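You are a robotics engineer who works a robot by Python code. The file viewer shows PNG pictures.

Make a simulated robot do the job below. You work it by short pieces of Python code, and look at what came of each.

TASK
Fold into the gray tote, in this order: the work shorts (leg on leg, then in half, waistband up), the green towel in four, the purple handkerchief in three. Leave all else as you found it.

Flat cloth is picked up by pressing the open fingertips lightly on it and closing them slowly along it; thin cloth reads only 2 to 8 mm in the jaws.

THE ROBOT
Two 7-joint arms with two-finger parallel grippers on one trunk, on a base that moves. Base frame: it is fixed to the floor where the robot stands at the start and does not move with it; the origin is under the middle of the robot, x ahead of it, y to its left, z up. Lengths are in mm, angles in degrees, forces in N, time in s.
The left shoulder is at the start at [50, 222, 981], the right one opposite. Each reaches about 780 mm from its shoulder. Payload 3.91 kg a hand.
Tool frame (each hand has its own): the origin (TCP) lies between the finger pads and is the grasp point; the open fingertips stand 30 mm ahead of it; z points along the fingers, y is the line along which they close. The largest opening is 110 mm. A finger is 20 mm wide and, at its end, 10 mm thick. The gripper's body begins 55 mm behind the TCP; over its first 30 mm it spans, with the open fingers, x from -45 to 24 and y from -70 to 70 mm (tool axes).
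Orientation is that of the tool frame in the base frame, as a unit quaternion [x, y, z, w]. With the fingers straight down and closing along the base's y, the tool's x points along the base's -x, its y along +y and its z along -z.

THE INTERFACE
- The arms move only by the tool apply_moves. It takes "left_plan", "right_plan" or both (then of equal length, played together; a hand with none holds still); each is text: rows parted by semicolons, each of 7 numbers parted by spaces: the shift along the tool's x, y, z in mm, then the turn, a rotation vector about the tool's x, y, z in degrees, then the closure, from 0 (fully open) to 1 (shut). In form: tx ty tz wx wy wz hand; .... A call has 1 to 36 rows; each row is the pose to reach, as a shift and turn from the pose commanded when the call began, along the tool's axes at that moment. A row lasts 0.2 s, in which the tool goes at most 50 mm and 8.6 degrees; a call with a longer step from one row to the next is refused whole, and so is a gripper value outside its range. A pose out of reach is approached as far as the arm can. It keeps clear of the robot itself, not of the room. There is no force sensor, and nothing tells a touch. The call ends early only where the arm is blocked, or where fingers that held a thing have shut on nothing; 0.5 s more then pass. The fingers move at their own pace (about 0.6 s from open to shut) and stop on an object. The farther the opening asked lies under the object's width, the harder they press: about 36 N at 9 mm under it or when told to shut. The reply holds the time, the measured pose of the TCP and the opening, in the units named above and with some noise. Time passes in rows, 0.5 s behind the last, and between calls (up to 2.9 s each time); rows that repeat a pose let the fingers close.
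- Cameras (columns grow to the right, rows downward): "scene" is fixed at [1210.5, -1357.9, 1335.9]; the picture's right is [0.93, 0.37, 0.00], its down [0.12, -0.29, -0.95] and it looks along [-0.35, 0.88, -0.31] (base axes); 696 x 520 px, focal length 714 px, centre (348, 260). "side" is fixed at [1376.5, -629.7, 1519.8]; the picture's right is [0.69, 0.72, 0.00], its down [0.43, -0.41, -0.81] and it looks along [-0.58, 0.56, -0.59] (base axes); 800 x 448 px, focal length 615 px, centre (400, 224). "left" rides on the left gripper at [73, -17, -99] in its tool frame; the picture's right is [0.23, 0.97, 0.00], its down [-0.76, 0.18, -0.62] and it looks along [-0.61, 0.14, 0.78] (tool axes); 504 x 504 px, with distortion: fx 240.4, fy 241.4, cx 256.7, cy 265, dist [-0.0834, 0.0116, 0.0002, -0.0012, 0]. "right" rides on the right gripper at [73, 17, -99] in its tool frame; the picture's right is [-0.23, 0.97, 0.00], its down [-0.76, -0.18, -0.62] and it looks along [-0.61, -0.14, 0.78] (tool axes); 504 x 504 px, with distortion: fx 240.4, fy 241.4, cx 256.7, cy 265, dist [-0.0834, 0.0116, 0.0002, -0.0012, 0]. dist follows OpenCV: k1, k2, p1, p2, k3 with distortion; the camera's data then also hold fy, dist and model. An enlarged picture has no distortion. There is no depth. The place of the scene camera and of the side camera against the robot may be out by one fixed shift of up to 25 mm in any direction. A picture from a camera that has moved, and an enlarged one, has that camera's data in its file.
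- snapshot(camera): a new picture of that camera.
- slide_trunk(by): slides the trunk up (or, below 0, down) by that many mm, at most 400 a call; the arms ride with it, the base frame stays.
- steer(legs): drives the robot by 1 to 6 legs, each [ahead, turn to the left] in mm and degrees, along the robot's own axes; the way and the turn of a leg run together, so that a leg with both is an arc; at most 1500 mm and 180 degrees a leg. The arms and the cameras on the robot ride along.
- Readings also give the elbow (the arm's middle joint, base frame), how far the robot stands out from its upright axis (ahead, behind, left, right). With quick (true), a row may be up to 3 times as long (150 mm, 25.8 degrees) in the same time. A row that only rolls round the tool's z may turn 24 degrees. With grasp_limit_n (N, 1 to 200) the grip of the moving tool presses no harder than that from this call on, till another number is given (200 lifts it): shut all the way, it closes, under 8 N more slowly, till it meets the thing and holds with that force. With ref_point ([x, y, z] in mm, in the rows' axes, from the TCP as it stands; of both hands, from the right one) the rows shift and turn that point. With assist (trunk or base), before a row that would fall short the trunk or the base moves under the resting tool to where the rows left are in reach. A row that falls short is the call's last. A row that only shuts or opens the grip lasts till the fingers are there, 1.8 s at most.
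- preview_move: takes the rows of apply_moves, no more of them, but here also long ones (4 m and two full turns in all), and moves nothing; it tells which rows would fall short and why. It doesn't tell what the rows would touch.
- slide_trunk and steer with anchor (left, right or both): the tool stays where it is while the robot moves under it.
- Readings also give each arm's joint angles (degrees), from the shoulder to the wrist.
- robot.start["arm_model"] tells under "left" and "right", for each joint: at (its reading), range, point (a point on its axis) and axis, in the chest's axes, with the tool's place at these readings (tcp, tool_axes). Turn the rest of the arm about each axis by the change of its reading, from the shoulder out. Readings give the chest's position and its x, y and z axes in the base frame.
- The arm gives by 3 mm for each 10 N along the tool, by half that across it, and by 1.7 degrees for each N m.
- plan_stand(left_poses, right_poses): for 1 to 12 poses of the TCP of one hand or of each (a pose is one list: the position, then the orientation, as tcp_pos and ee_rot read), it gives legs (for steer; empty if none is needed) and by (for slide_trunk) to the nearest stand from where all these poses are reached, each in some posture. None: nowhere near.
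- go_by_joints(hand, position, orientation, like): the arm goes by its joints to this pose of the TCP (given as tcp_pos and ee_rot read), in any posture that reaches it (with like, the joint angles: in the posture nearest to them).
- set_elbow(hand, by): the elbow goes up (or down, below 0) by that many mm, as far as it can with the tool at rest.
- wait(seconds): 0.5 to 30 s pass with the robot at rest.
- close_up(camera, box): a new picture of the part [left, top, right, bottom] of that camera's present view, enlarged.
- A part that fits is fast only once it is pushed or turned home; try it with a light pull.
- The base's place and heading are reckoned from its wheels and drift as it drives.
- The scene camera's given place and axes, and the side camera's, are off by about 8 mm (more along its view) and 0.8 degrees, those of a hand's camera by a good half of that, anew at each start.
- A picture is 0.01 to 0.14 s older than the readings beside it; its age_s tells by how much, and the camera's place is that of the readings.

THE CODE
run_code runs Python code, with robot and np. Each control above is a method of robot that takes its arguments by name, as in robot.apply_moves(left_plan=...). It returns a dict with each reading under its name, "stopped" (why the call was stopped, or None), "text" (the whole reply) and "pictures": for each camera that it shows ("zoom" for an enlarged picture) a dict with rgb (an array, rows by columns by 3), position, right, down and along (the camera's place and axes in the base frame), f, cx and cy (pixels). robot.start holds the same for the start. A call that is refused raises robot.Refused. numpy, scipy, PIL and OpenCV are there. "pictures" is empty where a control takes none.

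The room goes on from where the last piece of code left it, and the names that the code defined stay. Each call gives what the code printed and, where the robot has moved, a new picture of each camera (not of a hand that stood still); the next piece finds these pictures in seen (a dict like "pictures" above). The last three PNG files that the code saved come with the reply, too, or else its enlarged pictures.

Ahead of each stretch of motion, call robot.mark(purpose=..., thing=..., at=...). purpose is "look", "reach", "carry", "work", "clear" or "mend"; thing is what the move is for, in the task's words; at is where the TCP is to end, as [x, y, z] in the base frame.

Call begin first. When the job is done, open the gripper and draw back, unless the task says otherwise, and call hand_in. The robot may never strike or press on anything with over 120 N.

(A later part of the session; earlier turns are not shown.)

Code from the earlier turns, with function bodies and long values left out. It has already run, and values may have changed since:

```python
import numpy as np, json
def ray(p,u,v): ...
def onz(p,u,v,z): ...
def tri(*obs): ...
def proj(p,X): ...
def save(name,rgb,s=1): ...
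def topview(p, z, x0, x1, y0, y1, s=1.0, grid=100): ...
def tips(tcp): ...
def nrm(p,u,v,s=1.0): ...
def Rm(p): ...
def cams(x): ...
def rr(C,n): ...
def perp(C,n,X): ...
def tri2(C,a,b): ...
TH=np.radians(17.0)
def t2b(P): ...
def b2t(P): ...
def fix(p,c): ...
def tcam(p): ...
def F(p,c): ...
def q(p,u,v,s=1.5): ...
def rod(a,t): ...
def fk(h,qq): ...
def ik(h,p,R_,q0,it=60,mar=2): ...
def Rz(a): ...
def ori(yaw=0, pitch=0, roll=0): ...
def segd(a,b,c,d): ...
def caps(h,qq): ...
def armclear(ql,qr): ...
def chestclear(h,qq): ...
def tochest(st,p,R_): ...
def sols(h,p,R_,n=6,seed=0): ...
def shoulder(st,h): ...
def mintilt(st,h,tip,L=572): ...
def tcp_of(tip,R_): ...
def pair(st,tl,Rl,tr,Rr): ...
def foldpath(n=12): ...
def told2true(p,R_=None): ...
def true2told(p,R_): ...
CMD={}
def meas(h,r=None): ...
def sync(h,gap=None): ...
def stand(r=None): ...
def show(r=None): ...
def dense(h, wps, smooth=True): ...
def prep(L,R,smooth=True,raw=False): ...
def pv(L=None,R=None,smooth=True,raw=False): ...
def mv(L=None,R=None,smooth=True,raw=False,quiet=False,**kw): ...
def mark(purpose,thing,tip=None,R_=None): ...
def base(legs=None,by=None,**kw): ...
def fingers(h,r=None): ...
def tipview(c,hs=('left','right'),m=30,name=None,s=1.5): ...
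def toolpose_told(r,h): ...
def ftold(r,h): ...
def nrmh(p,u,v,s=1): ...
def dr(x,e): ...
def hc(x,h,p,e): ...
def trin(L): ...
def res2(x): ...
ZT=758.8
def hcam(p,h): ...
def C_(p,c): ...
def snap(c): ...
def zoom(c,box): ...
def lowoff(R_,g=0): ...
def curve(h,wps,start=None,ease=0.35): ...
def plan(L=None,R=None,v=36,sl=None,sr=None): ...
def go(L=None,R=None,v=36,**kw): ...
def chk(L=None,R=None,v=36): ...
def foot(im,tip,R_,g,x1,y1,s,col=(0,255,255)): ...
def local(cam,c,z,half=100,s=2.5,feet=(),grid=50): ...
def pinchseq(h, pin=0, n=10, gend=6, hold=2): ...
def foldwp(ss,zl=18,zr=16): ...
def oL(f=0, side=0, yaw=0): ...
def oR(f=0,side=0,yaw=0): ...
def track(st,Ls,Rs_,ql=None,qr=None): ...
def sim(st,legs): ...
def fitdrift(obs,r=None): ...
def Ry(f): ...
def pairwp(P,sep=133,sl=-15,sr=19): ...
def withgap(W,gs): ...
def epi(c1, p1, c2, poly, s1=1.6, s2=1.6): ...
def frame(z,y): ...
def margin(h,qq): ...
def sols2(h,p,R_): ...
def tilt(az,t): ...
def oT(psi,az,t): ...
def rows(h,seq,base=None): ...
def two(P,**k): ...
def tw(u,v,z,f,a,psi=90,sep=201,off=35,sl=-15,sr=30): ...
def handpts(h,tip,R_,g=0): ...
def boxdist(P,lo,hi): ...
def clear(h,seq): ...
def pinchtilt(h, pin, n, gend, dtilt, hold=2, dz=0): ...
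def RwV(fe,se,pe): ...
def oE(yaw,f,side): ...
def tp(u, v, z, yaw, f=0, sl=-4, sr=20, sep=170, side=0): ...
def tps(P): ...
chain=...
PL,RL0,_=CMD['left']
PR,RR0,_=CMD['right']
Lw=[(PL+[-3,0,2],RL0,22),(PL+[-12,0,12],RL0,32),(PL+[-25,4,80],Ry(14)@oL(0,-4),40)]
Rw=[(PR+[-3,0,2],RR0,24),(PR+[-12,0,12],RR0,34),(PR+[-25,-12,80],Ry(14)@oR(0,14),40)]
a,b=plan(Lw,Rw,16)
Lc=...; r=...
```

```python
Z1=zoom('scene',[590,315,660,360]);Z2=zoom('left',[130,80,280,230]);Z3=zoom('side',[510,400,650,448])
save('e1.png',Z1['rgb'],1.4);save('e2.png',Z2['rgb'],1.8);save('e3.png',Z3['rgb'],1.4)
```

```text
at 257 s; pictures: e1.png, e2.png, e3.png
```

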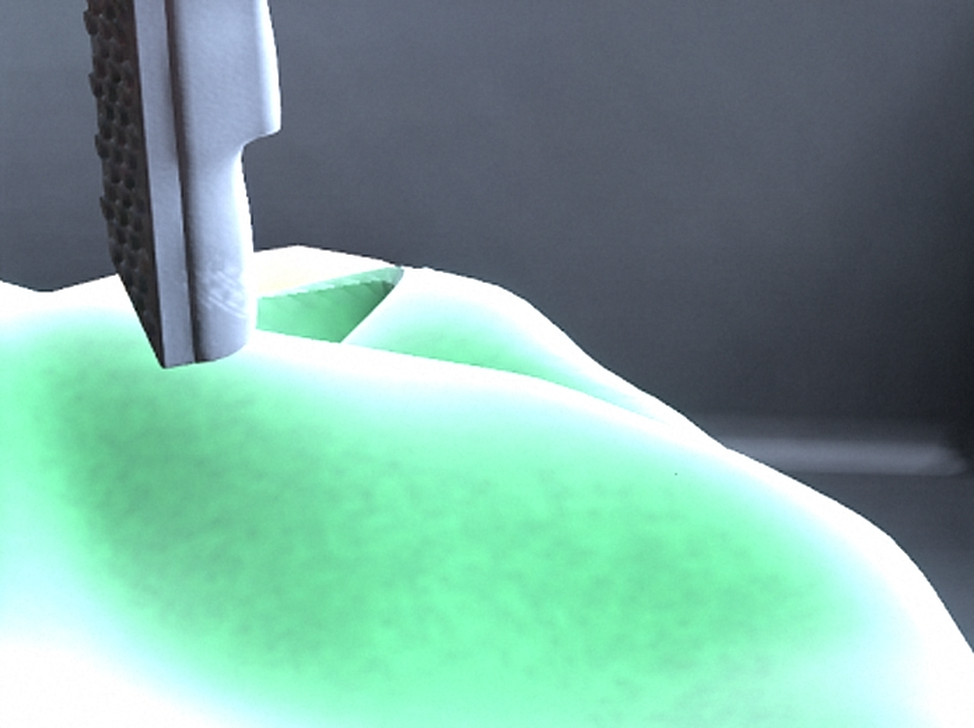

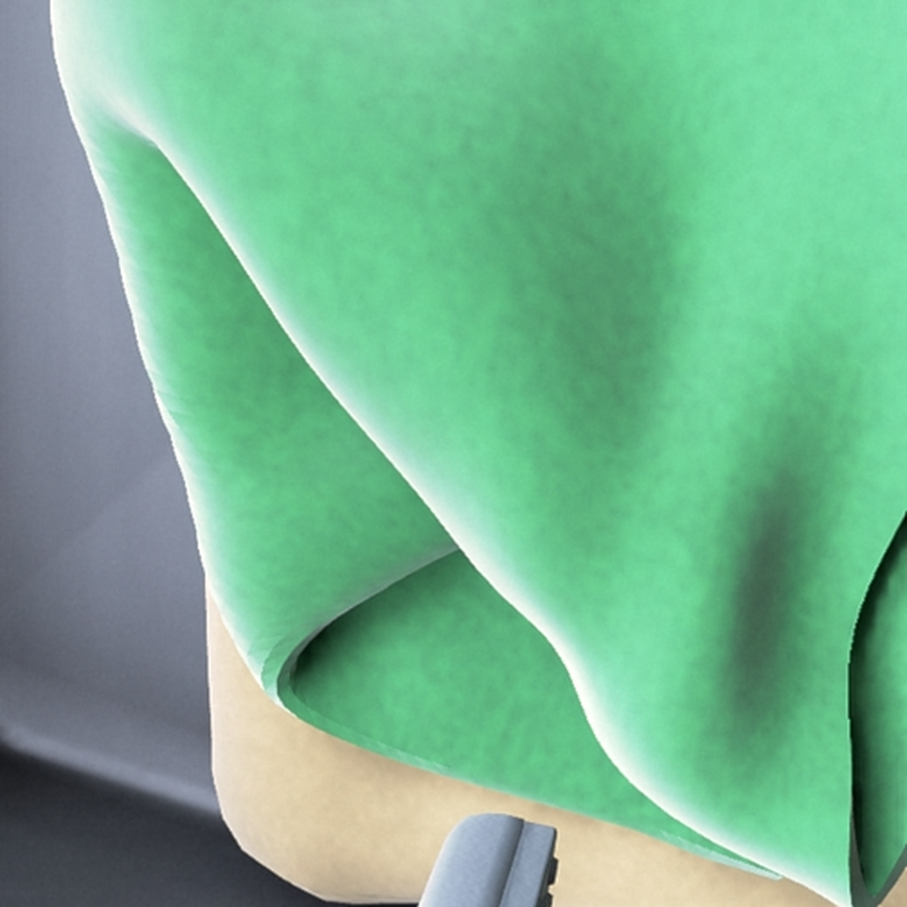

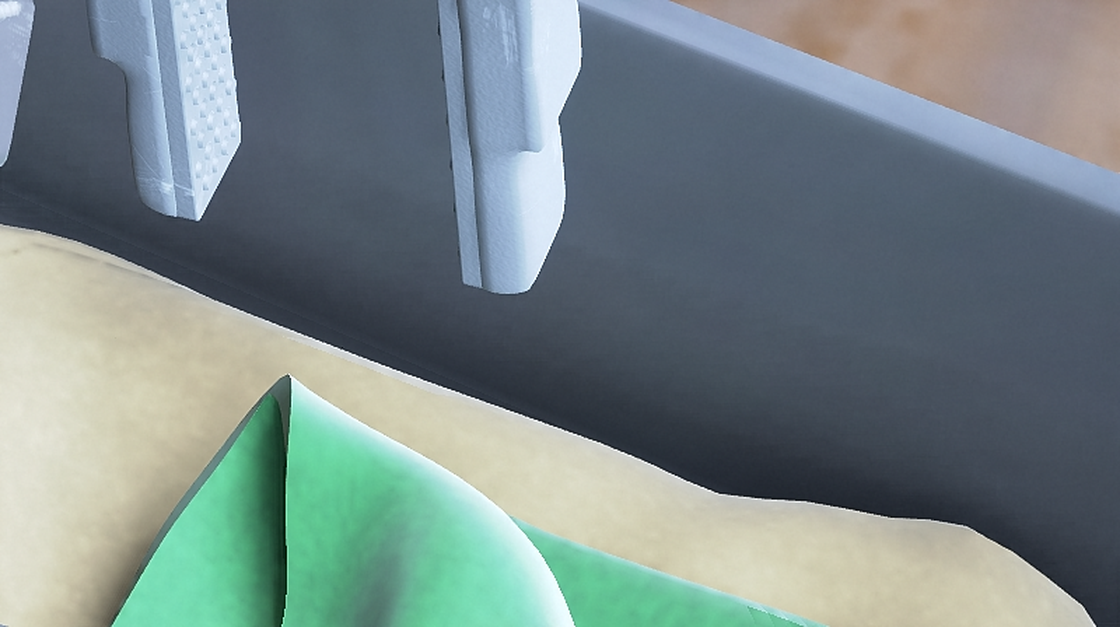

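```python
print('kink',tri(q(Z1,400,272,1.4),q(Z2,283,688,1.8)))
print('corner',tri(q(Z3,288,378,1.4),(Lc,275,229)))
for z in (797,803,810):
    print(z,[onz(*q(Z2,x,y,1.8),z).round().tolist() for x,y in[(283,688),(350,605),(455,548),(205,560),(160,400),(90,150),(160,150),(350,420),(550,640),(620,775)]])
    print('  scene',[onz(*q(Z1,x,y,1.4),z).round().tolist() for x,y in[(375,305),(345,340),(500,287),(600,362)]])
```

```text
kink (array([1146.1, -454.7,  813.3]), [0.4, 0.4])
corner (array([1041.7, -451. ,  816.8]), [1.1, 1.1])
797 [[1155.0, -448.0, 797.0], [1143.0, -466.0, 797.0], [1125.0, -481.0, 797.0], [1170.0, -466.0, 797.0], [1178.0, -490.0, 797.0], [1189.0, -522.0, 797.0], [1177.0, -525.0, 797.0], [1144.0, -496.0, 797.0], [1106.0, -471.0, 797.0], [1090.0, -452.0, 797.0]]
  scene [[1153.0, -428.0, 797.0], [1146.0, -439.0, 797.0], [1171.0, -421.0, 797.0], [1177.0, -444.0, 797.0]]
803 [[1151.0, -450.0, 803.0], [1140.0, -468.0, 803.0], [1122.0, -483.0, 803.0], [1166.0, -468.0, 803.0], [1174.0, -491.0, 803.0], [1185.0, -523.0, 803.0], [1174.0, -525.0, 803.0], [1141.0, -497.0, 803.0], [1104.0, -473.0, 803.0], [1088.0, -454.0, 803.0]]
  scene [[1148.0, -441.0, 803.0], [1141.0, -453.0, 803.0], [1166.0, -434.0, 803.0], [1172.0, -457.0, 803.0]]
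810 [[1147.0, -453.0, 810.0], [1136.0, -471.0, 810.0], [1119.0, -485.0, 810.0], [1162.0, -471.0, 810.0], [1170.0, -493.0, 810.0], [1180.0, -523.0, 810.0], [1169.0, -526.0, 810.0], [1138.0, -498.0, 810.0], [1102.0, -475.0, 810.0], [1086.0, -457.0, 810.0]]
  scene [[1143.0, -457.0, 810.0], [1136.0, -469.0, 810.0], [1160.0, -451.0, 810.0], [1166.0, -473.0, 810.0]]
at 257 s; pictures: none, as the robot has not moved
```

```python
RT=oE(-110,15,12);ax=RT[:,1];print(ax.round(2))
near=np.array([1124.7,-462.7,800.5]);gT=52
cT=near+ax*gT/2;print(cT.round(1),(near+ax*gT).round(1))
Rw=[([1085,-570,892],oE(-100,15,13),46),(cT-RT[:,2]*45,RT,gT)]
Lw=[([1010,-440,935],Ry(12)@oL(0,-4),40),([880,-350,950],Ry(6)@oL(0,-10),40),([800,-370,930],oL(0,-12),40)]
a,b=plan(Lw,Rw,30)
r=pv(a,b,raw=True);print(len(a),clear('left',a),clear('right',b),clear('right',[(cT,RT,gT),([1188,-452,815],RT,10),([1188,-452,815],RT,36)]))
print([round(np.linalg.norm(x[0]-y[0])) for x,y in zip(a,b)])
```

```text
[ 0.93 -0.33  0.17]
[1148.8 -471.4  805. ] [1172.9 -480.1  809.6]
left max step [34.2  2.3] rows 11
right max step [22.9  2.4] rows 11
every row is in reach
11 (np.float64(61.3), np.float64(897.5)) (np.float64(58.5), np.float64(838.5)) (np.float64(29.0), np.float64(796.0))
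[176, 177, 187, 203, 225, 250, 279, 306, 329, 348, 365]
at 257 s; pictures: scene, side
```

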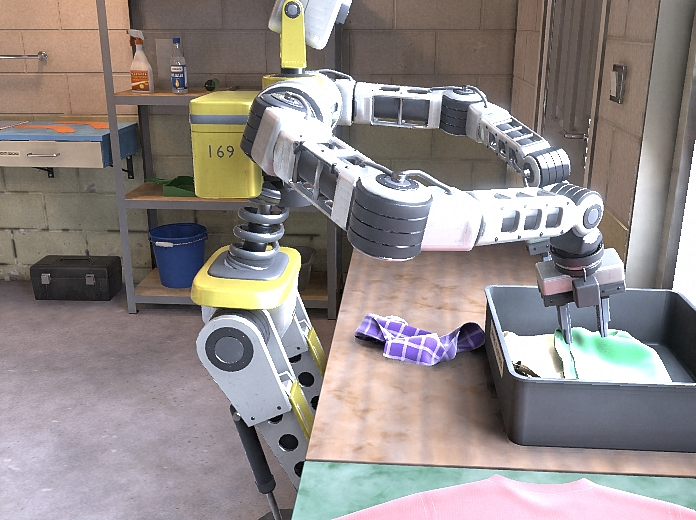

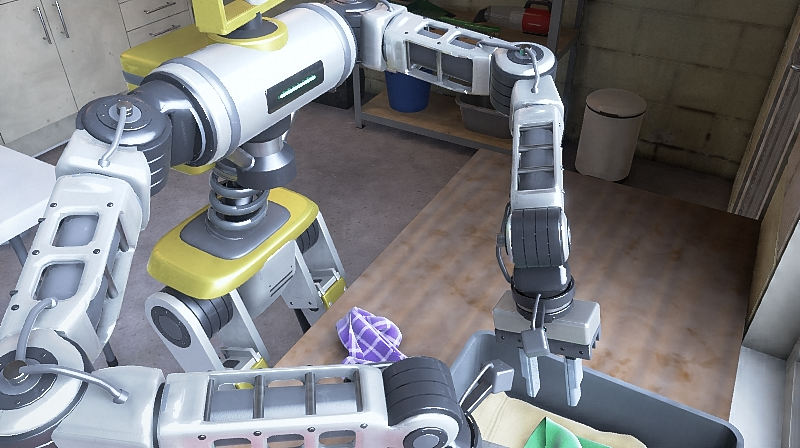

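```python
mark('mend','green towel',Rw[-1][0],RT)
r=mv(a,b,raw=True)
Rc=snap('right');Lc=snap('left')
Z4=zoom('right',[140,80,360,300])
save('e1.png',Z4['rgb'],1.8)
save('e2.png',local(Rc,(1140,-470),803,80,4.5,feet=[(cT,RT,gT)],grid=20))
save('e3.png',topview(Lc,ZT+15,640,940,-560,-300,3,50))
```

```text
t 259.5 stopped None stand (np.float64(-72.2), np.float64(656.4), np.float64(-0.0), 198.6)
  left tip [ 341.1 1029.4 -684. ] dev [ -458.9  1399.4 -1614. ] ang 178.3 gap 39.4 q [91, 31, -99, 134, -98, 72, 14] elbow [ 702.  929. -863.]
  right tip [ 393.6 1347.3 -518.9] dev [ -743.8  1828.  -1366.5] ang 178.1 gap 52.1 q [72, 19, -82, 60, -106, 64, -30] elbow [ 138. 1283. -865.]
at 260 s; pictures: scene, right, left, side, e1.png, e2.png, e3.png
```

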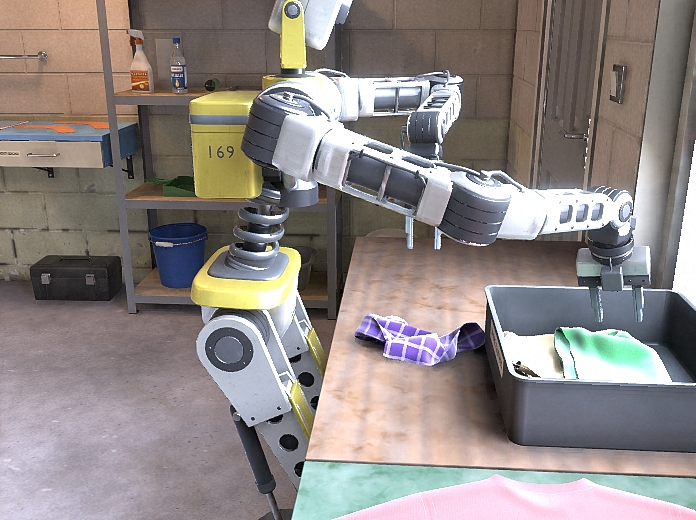

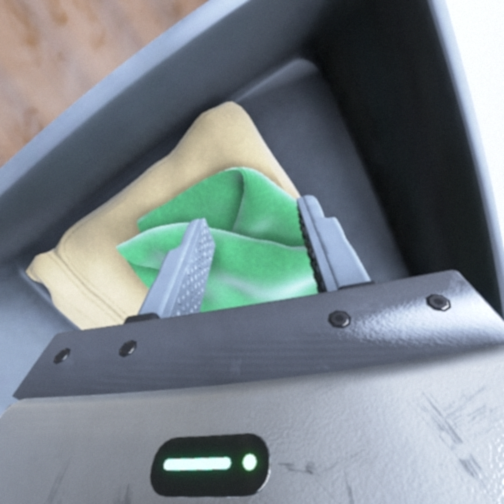

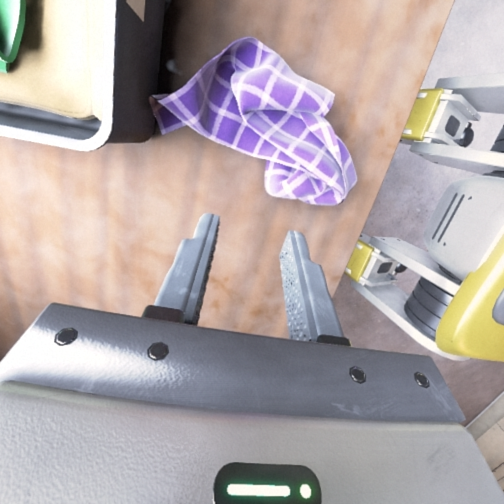

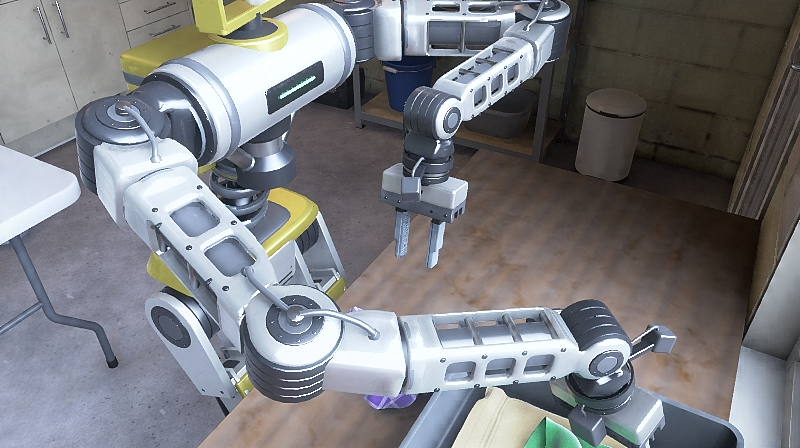

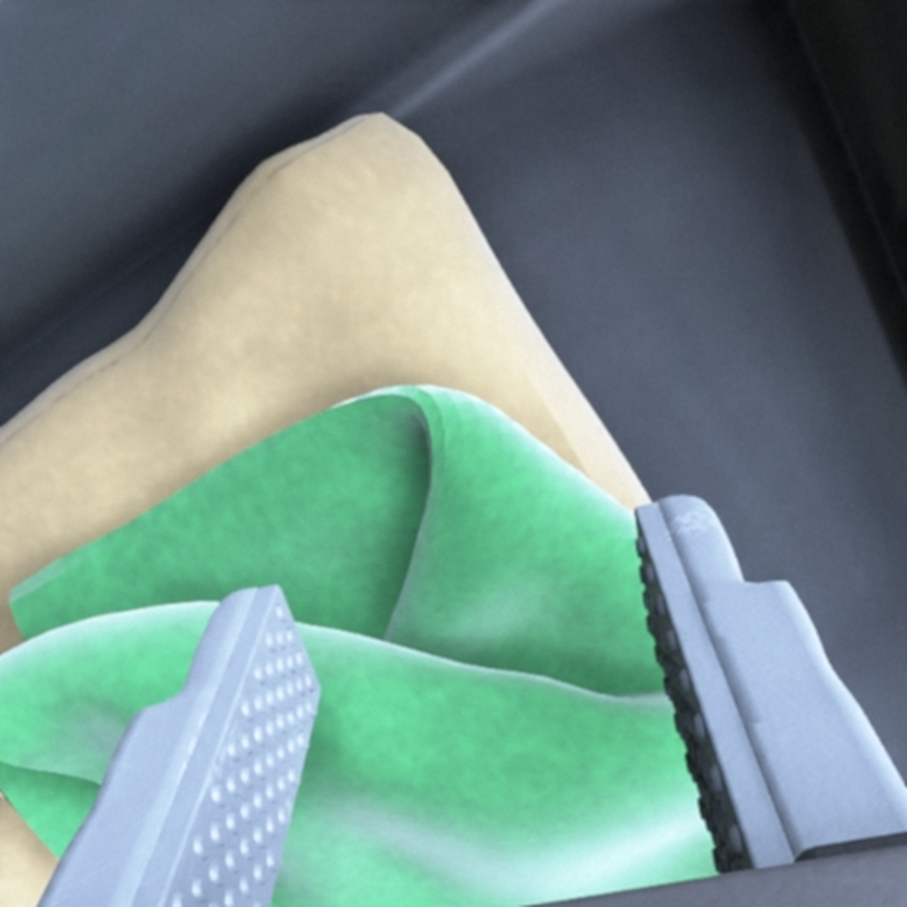

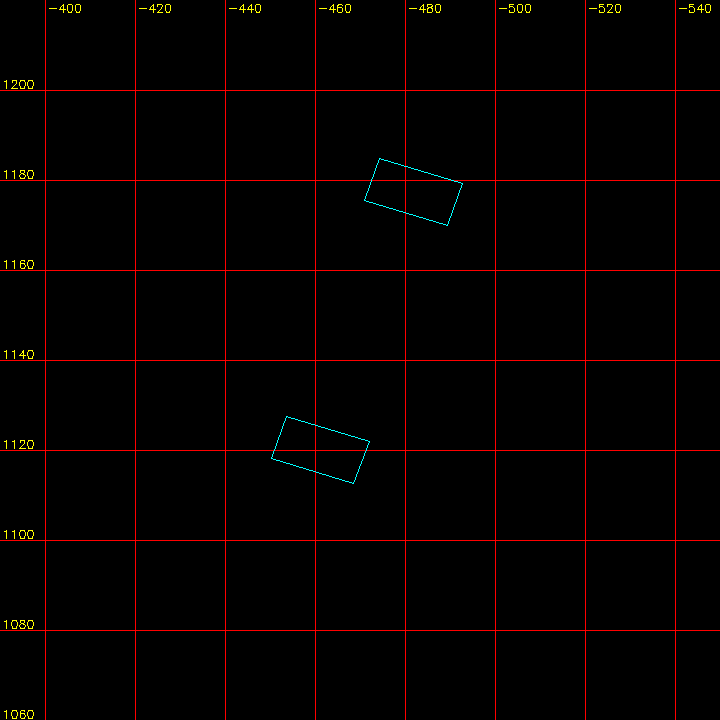

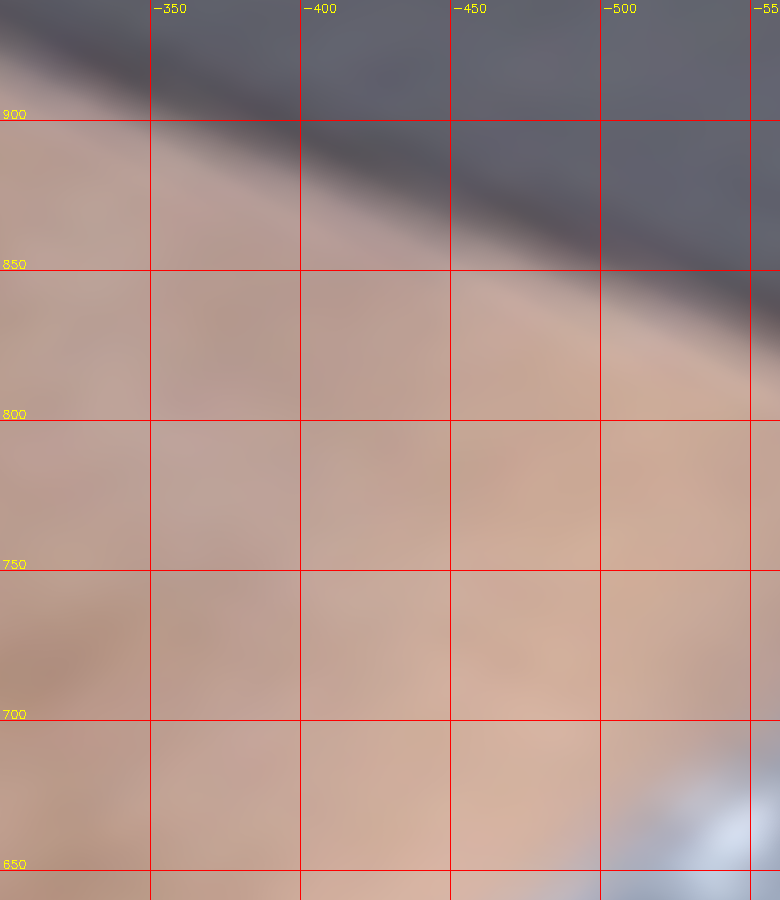

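```python
import types
RTK=RT.copy()
RT=np.array([[np.cos(TH),-np.sin(TH),0],[np.sin(TH),np.cos(TH),0],[0,0,1]]);print(np.degrees(TH))
used=set()
for n,f in list(globals().items()):
    if isinstance(f,types.FunctionType) and f.__globals__ is globals():
        def names(c):
            s=set(c.co_names)
            for k in c.co_consts:
                if isinstance(k,types.CodeType): s|=names(k)
            return s
        used|={x for x in names(f.__code__) if x in globals() and not isinstance(globals()[x],(types.FunctionType,types.ModuleType,type))}
print(sorted(used))
show()
Rc=snap('right');Lc=snap('left')
Z4=zoom('right',[140,80,360,300])
print('kink',tri(q(Z4,425,402,1.8),q(Z2,283,688,1.8)),'corner',tri(q(Z4,10,598,1.8),q(Z2,780,878,1.8)))
save('e2.png',local(Rc,(1140,-470),803,80,4.5,feet=[(cT,RTK,gT)],grid=20))
save('e3.png',topview(Lc,ZT+15,640,940,-560,-300,3,50))
```

```text
17.0
['C0', 'CAM', 'CMD', 'DR', 'FO', 'HC', 'HE', 'HF', 'HO', 'LAST', 'MOD', 'PTS', 'R1', 'RD', 'RT', 'S0', 'T', 'WALLS', 'edge', 'l0', 'piv', 'r0', 'robot', 'x']
t 259.5 stopped None stand (np.float64(530.3), np.float64(-401.5), np.float64(-0.0), 198.6)
  left tip [ 801.2 -370.2  930.3] dev [ 1.2 -0.2  0.3] ang 0.4 gap 39.4 q [91, 31, -99, 134, -98, 72, 14] elbow [ 844.  -41. 1180.]
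  right tip [1136.  -479.3  846.5] dev [-1.4  1.4 -1.1] ang 0.3 gap 52.1 q [72, 19, -82, 60, -106, 64, -30] elbow [ 854. -701. 1092.]
kink (array([1148.5, -452.6,  808.1]), [0.0, 0.0]) corner (array([1058.2, -438.6,  789.5]), [0.2, 0.2])
at 260 s; pictures: e2.png, e3.png
```

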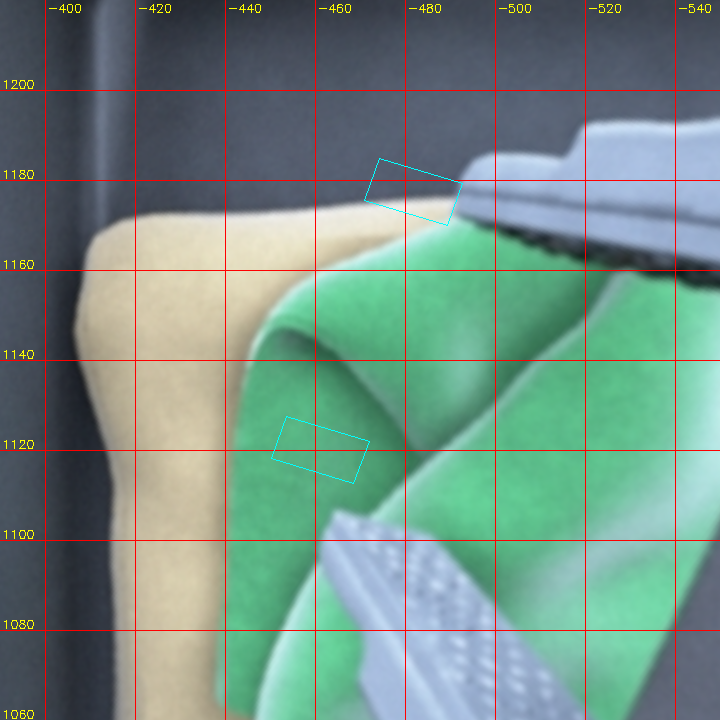

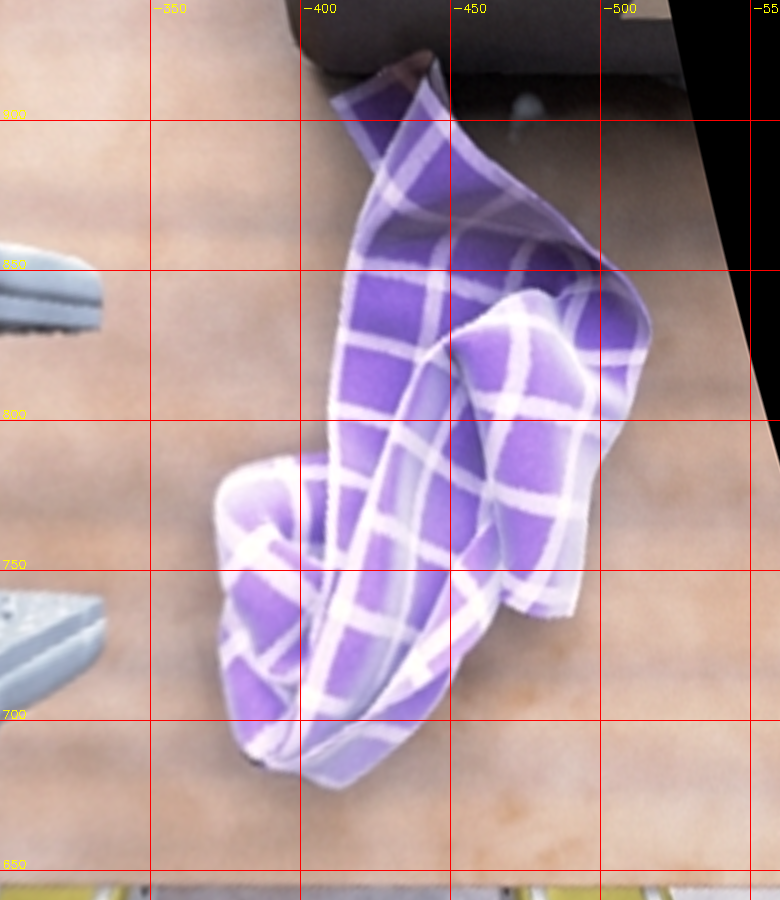

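```python
axT=RTK[:,1];cT=np.array([1124.0,-462.0,798.3])+axT*gT/2
Rw=[(cT-RTK[:,2]*18+[2,2,0],RTK,gT),(cT,RTK,gT)]
mark('mend','green towel',cT,RTK)
_,b=plan(None,Rw,16)
Pq=b[-1][0];sq=[[Pq+axT*(gT-max(g,9))/2+[0,0,-2*min(1,(gT-g)/30)],RTK,g] for g in (43,34,25,16,8,0,0)]
r=mv(None,b+sq,raw=True)
save('e1.png',zoom('right',[120,80,380,320])['rgb'],1.8)
save('e2.png',zoom('scene',[560,300,680,380])['rgb'],1.3)
```

```text
t 262.2 stopped None stand (np.float64(530.3), np.float64(-401.5), np.float64(-0.0), 198.6)
  left tip [ 801.4 -370.2  930.4] dev [ 1.4 -0.2  0.4] ang 0.4 gap 39.4 q [91, 31, -99, 134, -98, 72, 14] elbow [ 844.  -41. 1180.]
  right tip [1166.2 -476.6  804.4] dev [-1.8  1.3 -0.2] ang 0.4 gap 7.7 q [70, 8, -81, 38, -104, 59, -43] elbow [ 859. -646. 1078.]
at 262 s; pictures: scene, right, side, e1.png, e2.png
```

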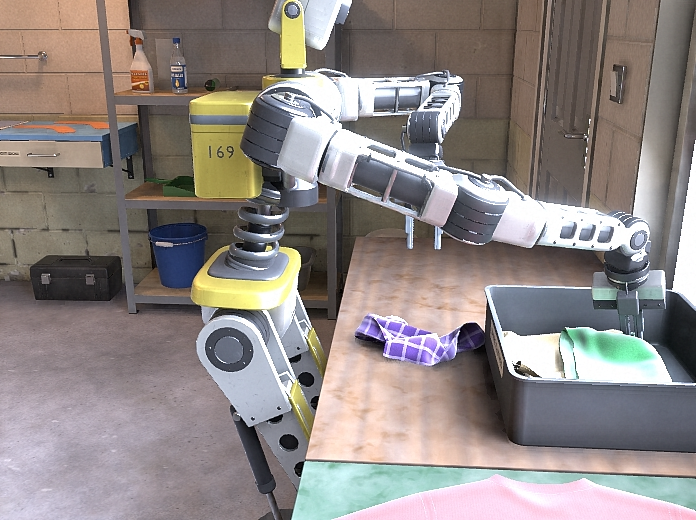

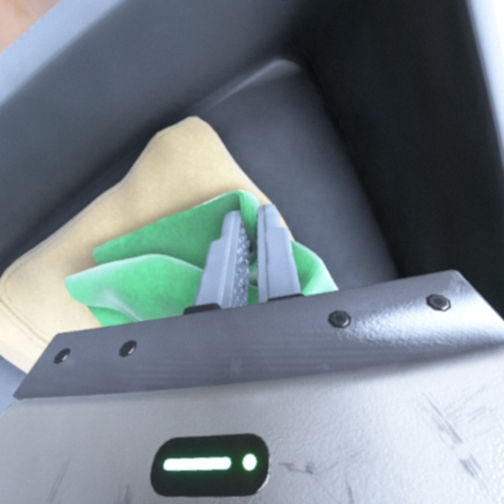

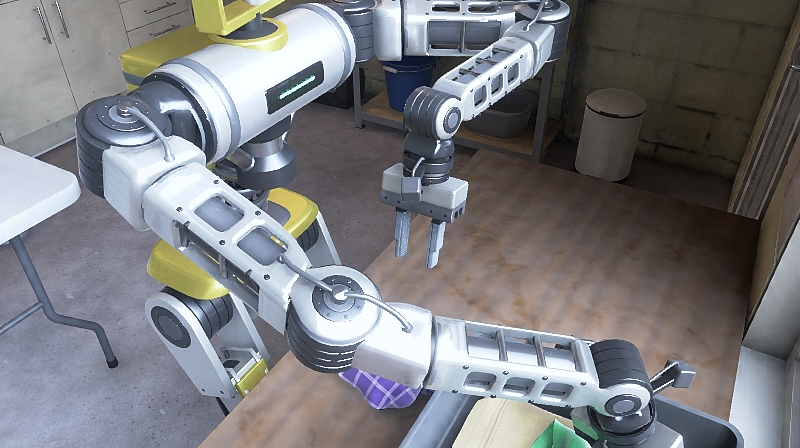

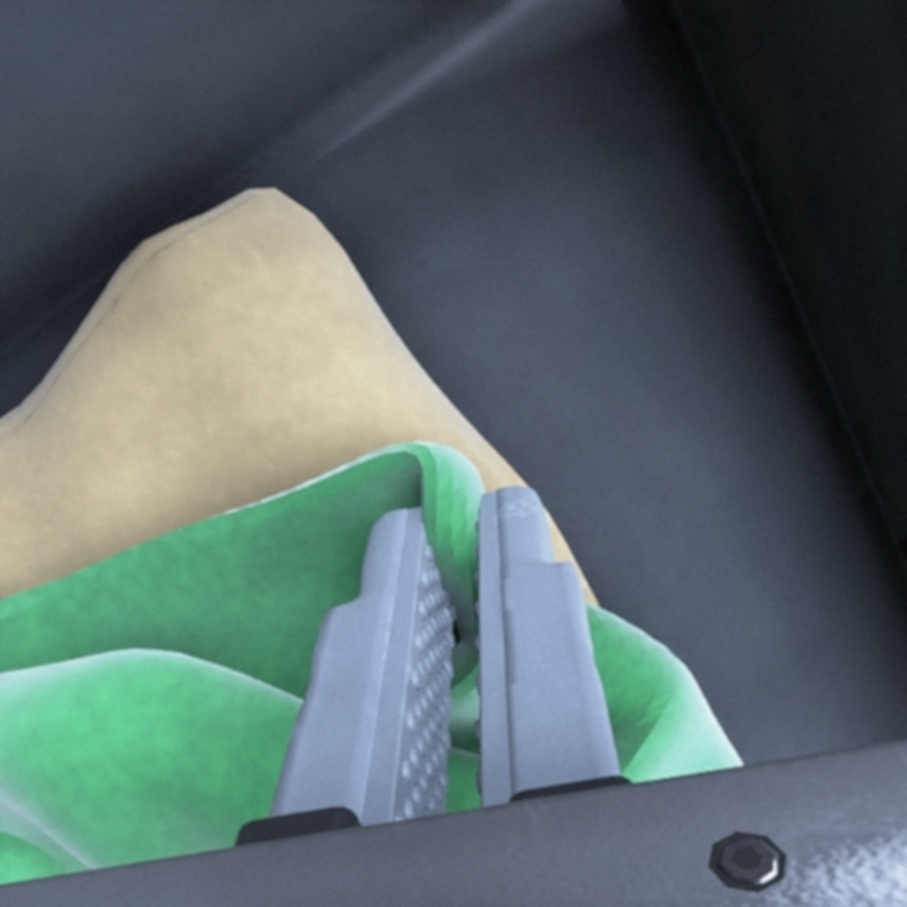

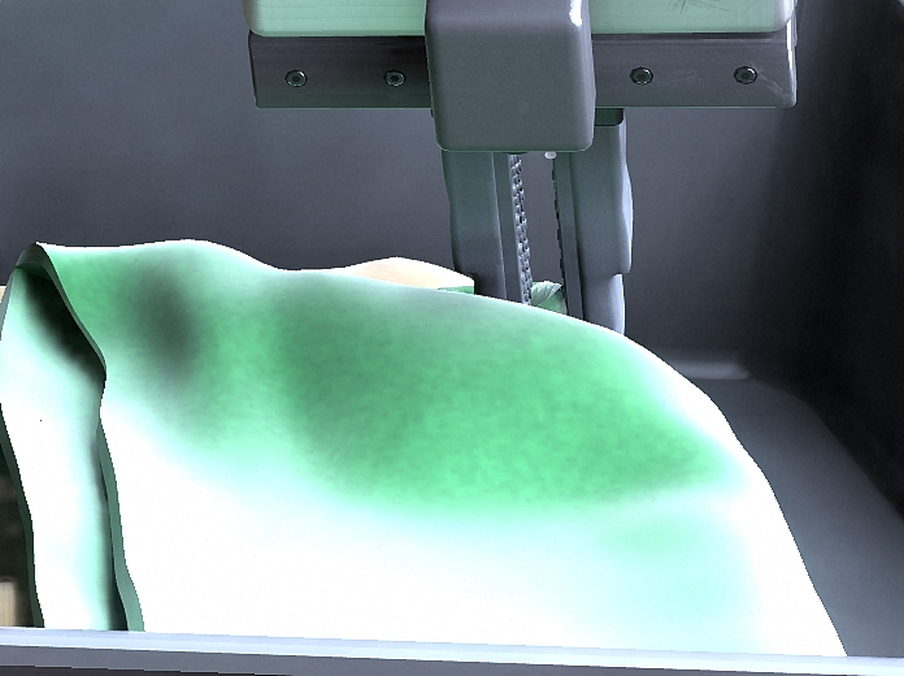

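```python
RT2=oE(-112,18,10)
Rw=[([1178,-464,818],RTK,0),([1188,-450,814],RT2,0)]
r=chk(None,Rw,v=10);_,b=plan(None,Rw,10);print(clear('right',b))
if 'short' not in r['text']:
    mark('mend','green towel',Rw[-1][0],RT2)
    r=go(None,Rw,v=10)
    Rc=snap('right')
    save('e1.png',zoom('right',[60,120,360,340])['rgb'],1.8)
    save('e2.png',zoom('scene',[545,300,680,380])['rgb'],1.3)
    save('e3.png',local(Rc,(1120,-480),800,100,3.5,grid=20))
```

```text
right max step [9.7 1.7] rows 5
every row is in reach
(np.float64(21.5), np.float64(805.7))
t 263.7 stopped None stand (np.float64(530.3), np.float64(-401.5), np.float64(-0.0), 198.6)
  left tip [ 801.5 -370.2  930.4] dev [ 1.5 -0.2  0.4] ang 0.4 gap 39.4 q [91, 31, -99, 134, -98, 72, 14] elbow [ 844.  -41. 1180.]
  right tip [1186.4 -448.7  813.7] dev [-1.6  1.3 -0.3] ang 0.6 gap 7.7 q [72, -2, -81, 25, -104, 57, -44] elbow [ 862. -596. 1089.]
at 264 s; pictures: scene, right, side, e1.png, e2.png, e3.png
```

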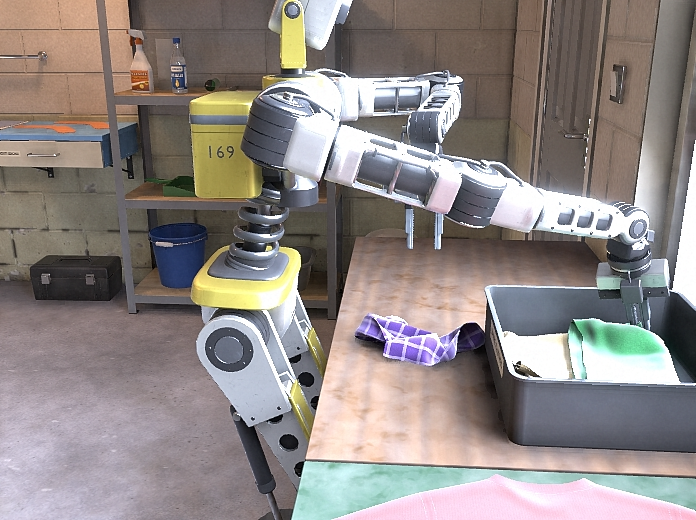

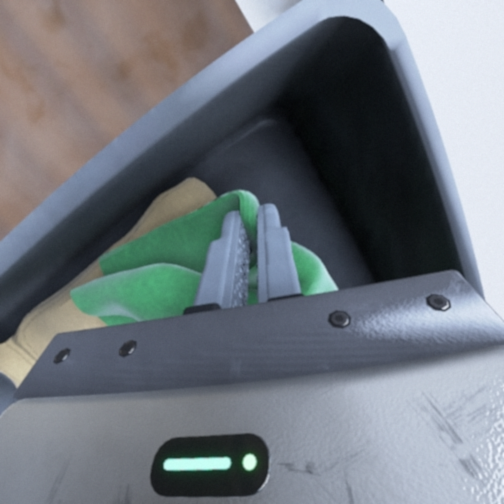

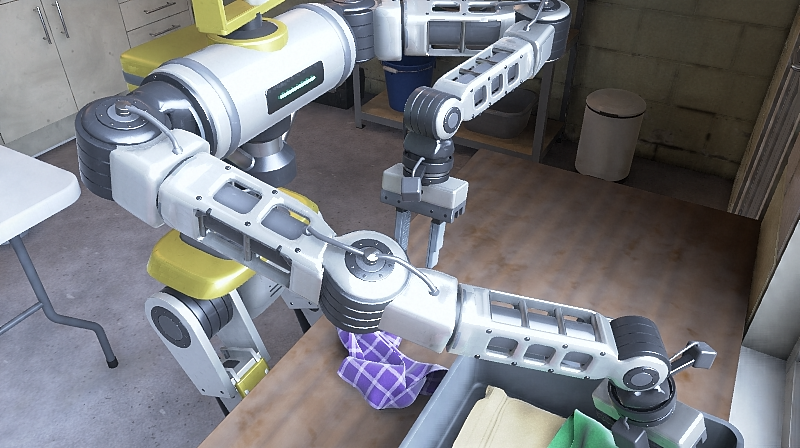

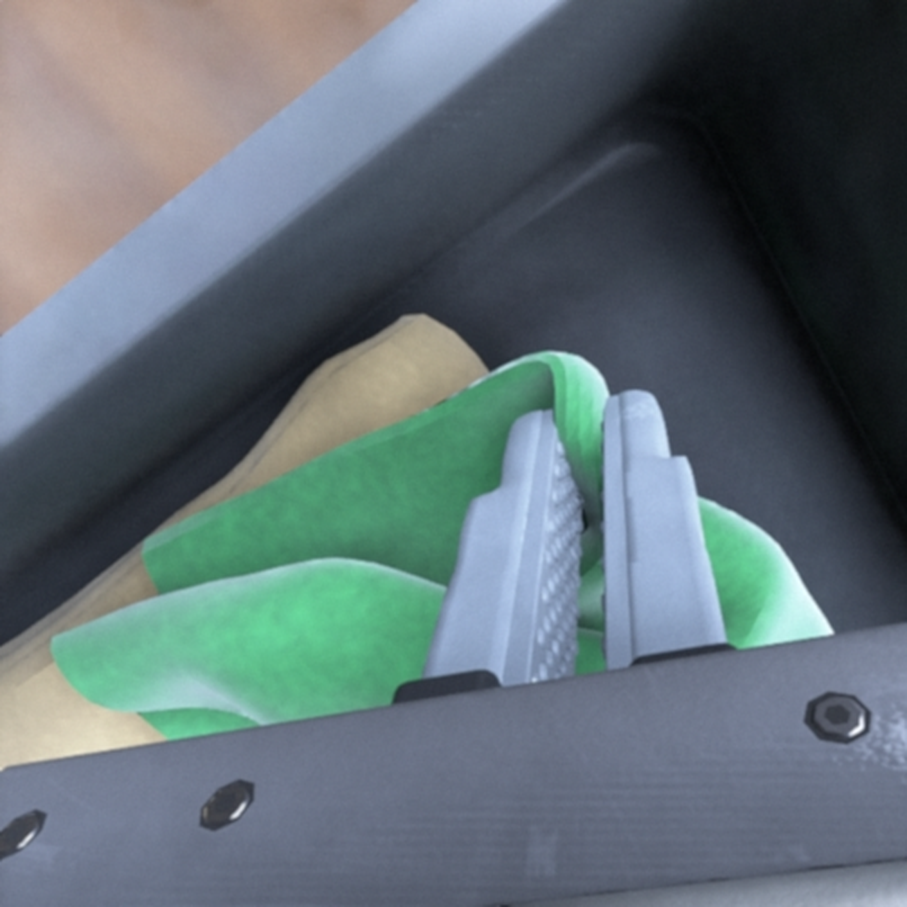

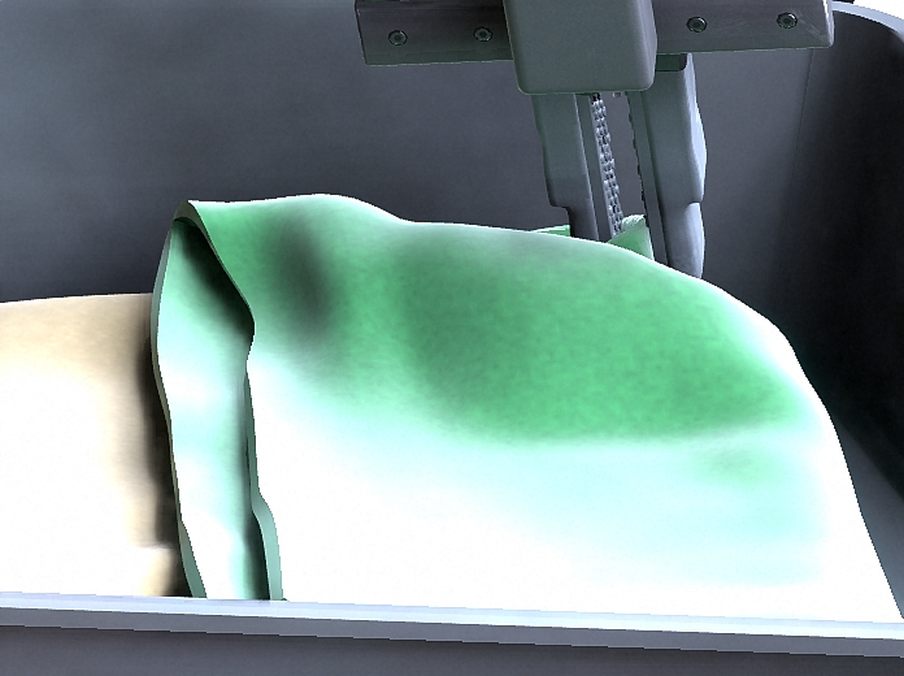

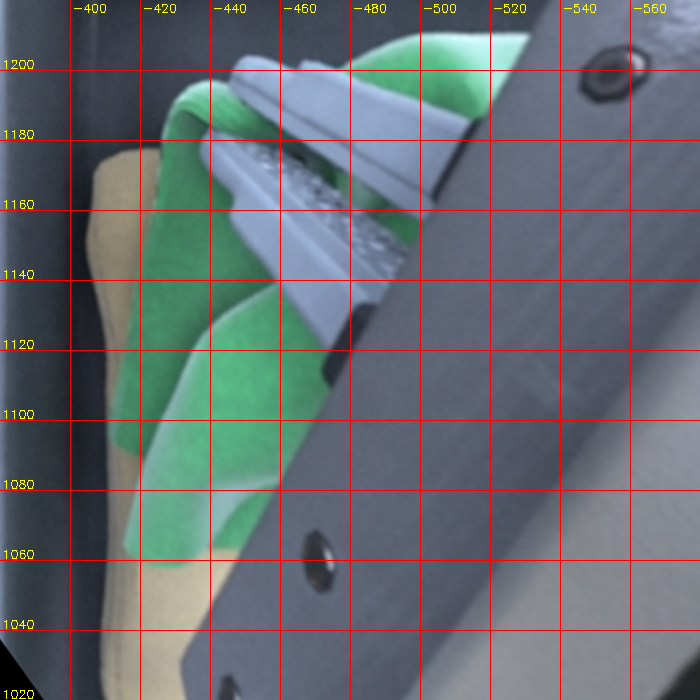

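```python
P,Rq,_=CMD['right']
Rw=[(P+[0,0,3],Rq,22),(P+[-8,-6,35],Rq,30),([1120,-510,915],oE(-95,12,14),40)]
r=chk(None,Rw,v=22);_,b=plan(None,Rw,22);print(clear('right',b))
if 'short' not in r['text']:
    mark('clear','green towel',Rw[-1][0],Rw[-1][1])
    r=go(None,Rw,v=22)
    Rc=snap('right')
    Z4=zoom('right',[100,40,400,330]);save('e1.png',Z4['rgb'],1.8)
    Z1=zoom('scene',[545,300,690,390]);save('e2.png',Z1['rgb'],1.3)
    save('e3.png',topview(Rc,803,980,1260,-700,-390,2.6,50))
```

```text
right max step [24.1  4.2] rows 8
every row is in reach
(np.float64(22.6), np.float64(809.0))
t 265.7 stopped None stand (np.float64(530.3), np.float64(-401.5), np.float64(-0.0), 198.6)
  left tip [ 801.5 -370.1  930.3] dev [ 1.5 -0.1  0.3] ang 0.4 gap 39.4 q [91, 31, -99, 134, -98, 72, 14] elbow [ 844.  -41. 1180.]
  right tip [1119.1 -508.8  914.7] dev [-0.9  1.2 -0.3] ang 0.2 gap 39.6 q [78, 27, -80, 70, -99, 72, -44] elbow [ 848. -742. 1124.]
at 266 s; pictures: scene, right, side, e1.png, e2.png, e3.png
```

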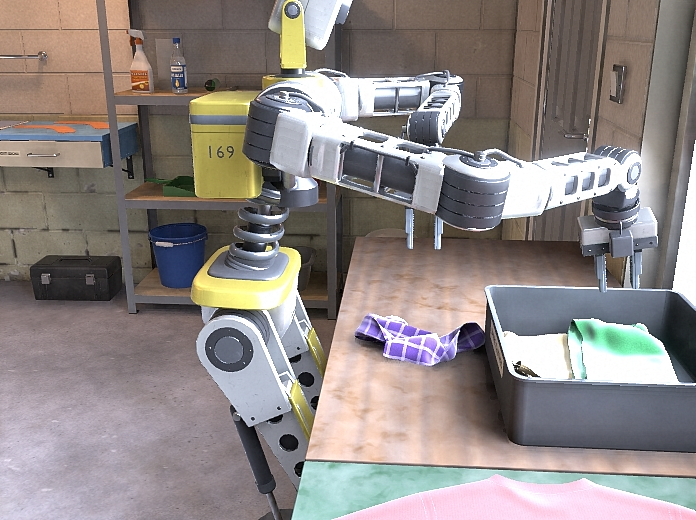

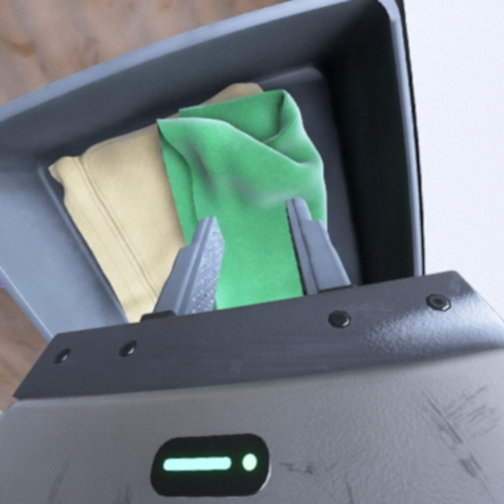

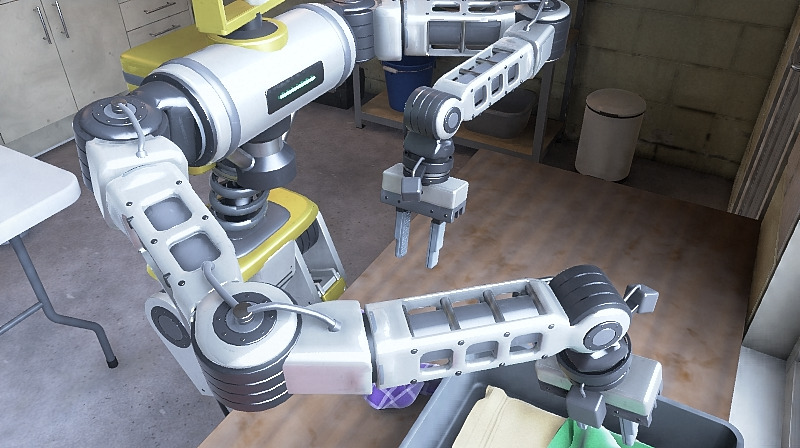

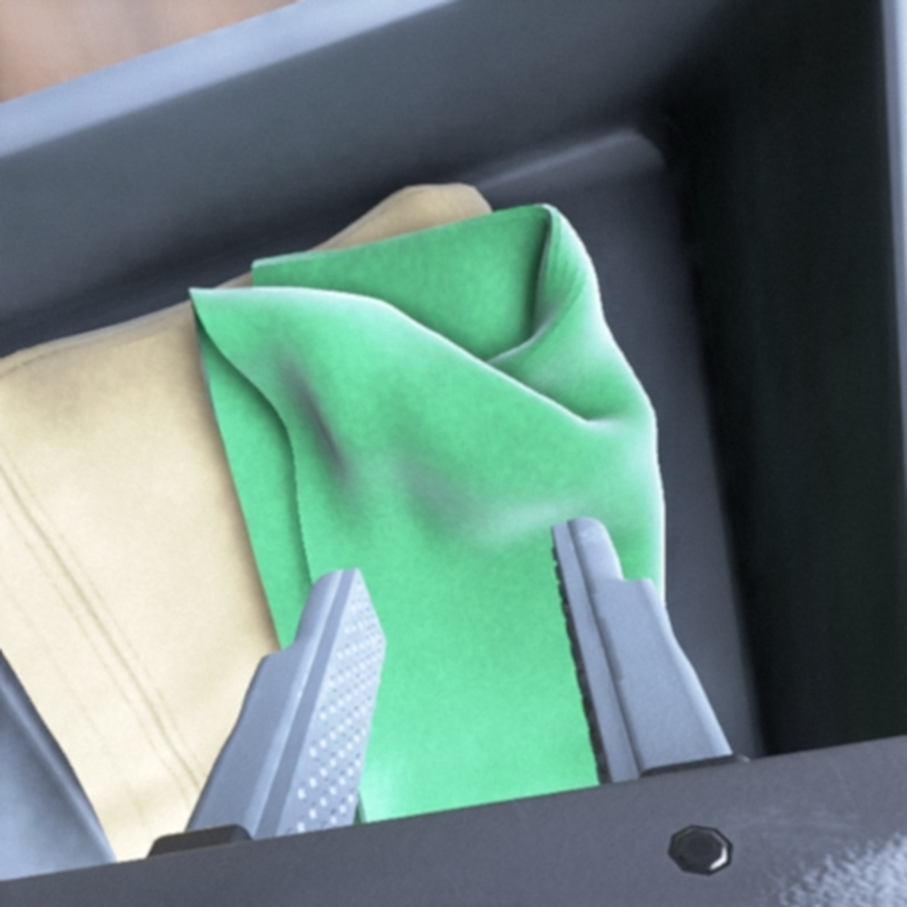

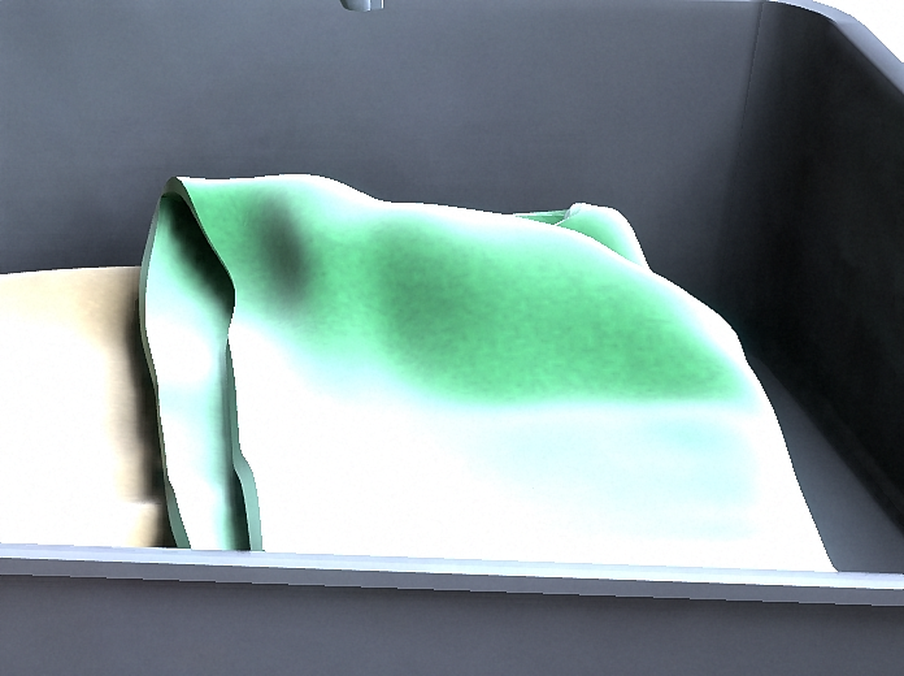

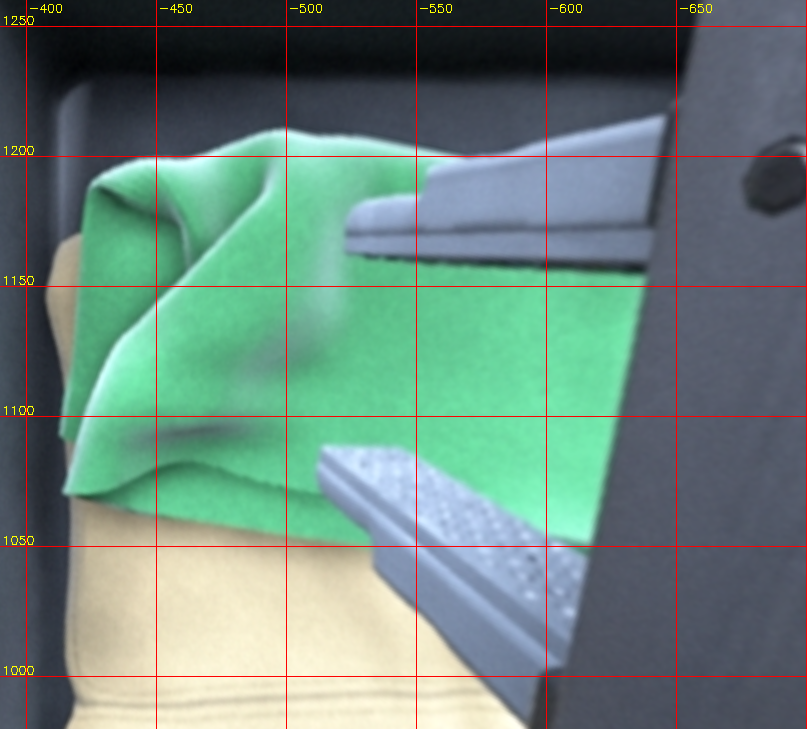

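```python
HL=zoom('left',[140,10,370,240]);HS=zoom('scene',[345,295,495,385]);HL0=snap('left')
save('e1.png',HL['rgb'],2.2);save('e2.png',HS['rgb'],1.8)
save('e3.png',np.hstack([zoom('left',[140,30,260,150])['rgb'],zoom('left',[240,100,360,220])['rgb']]),1.4)
```

```text
at 266 s; pictures: e1.png, e2.png, e3.png
```

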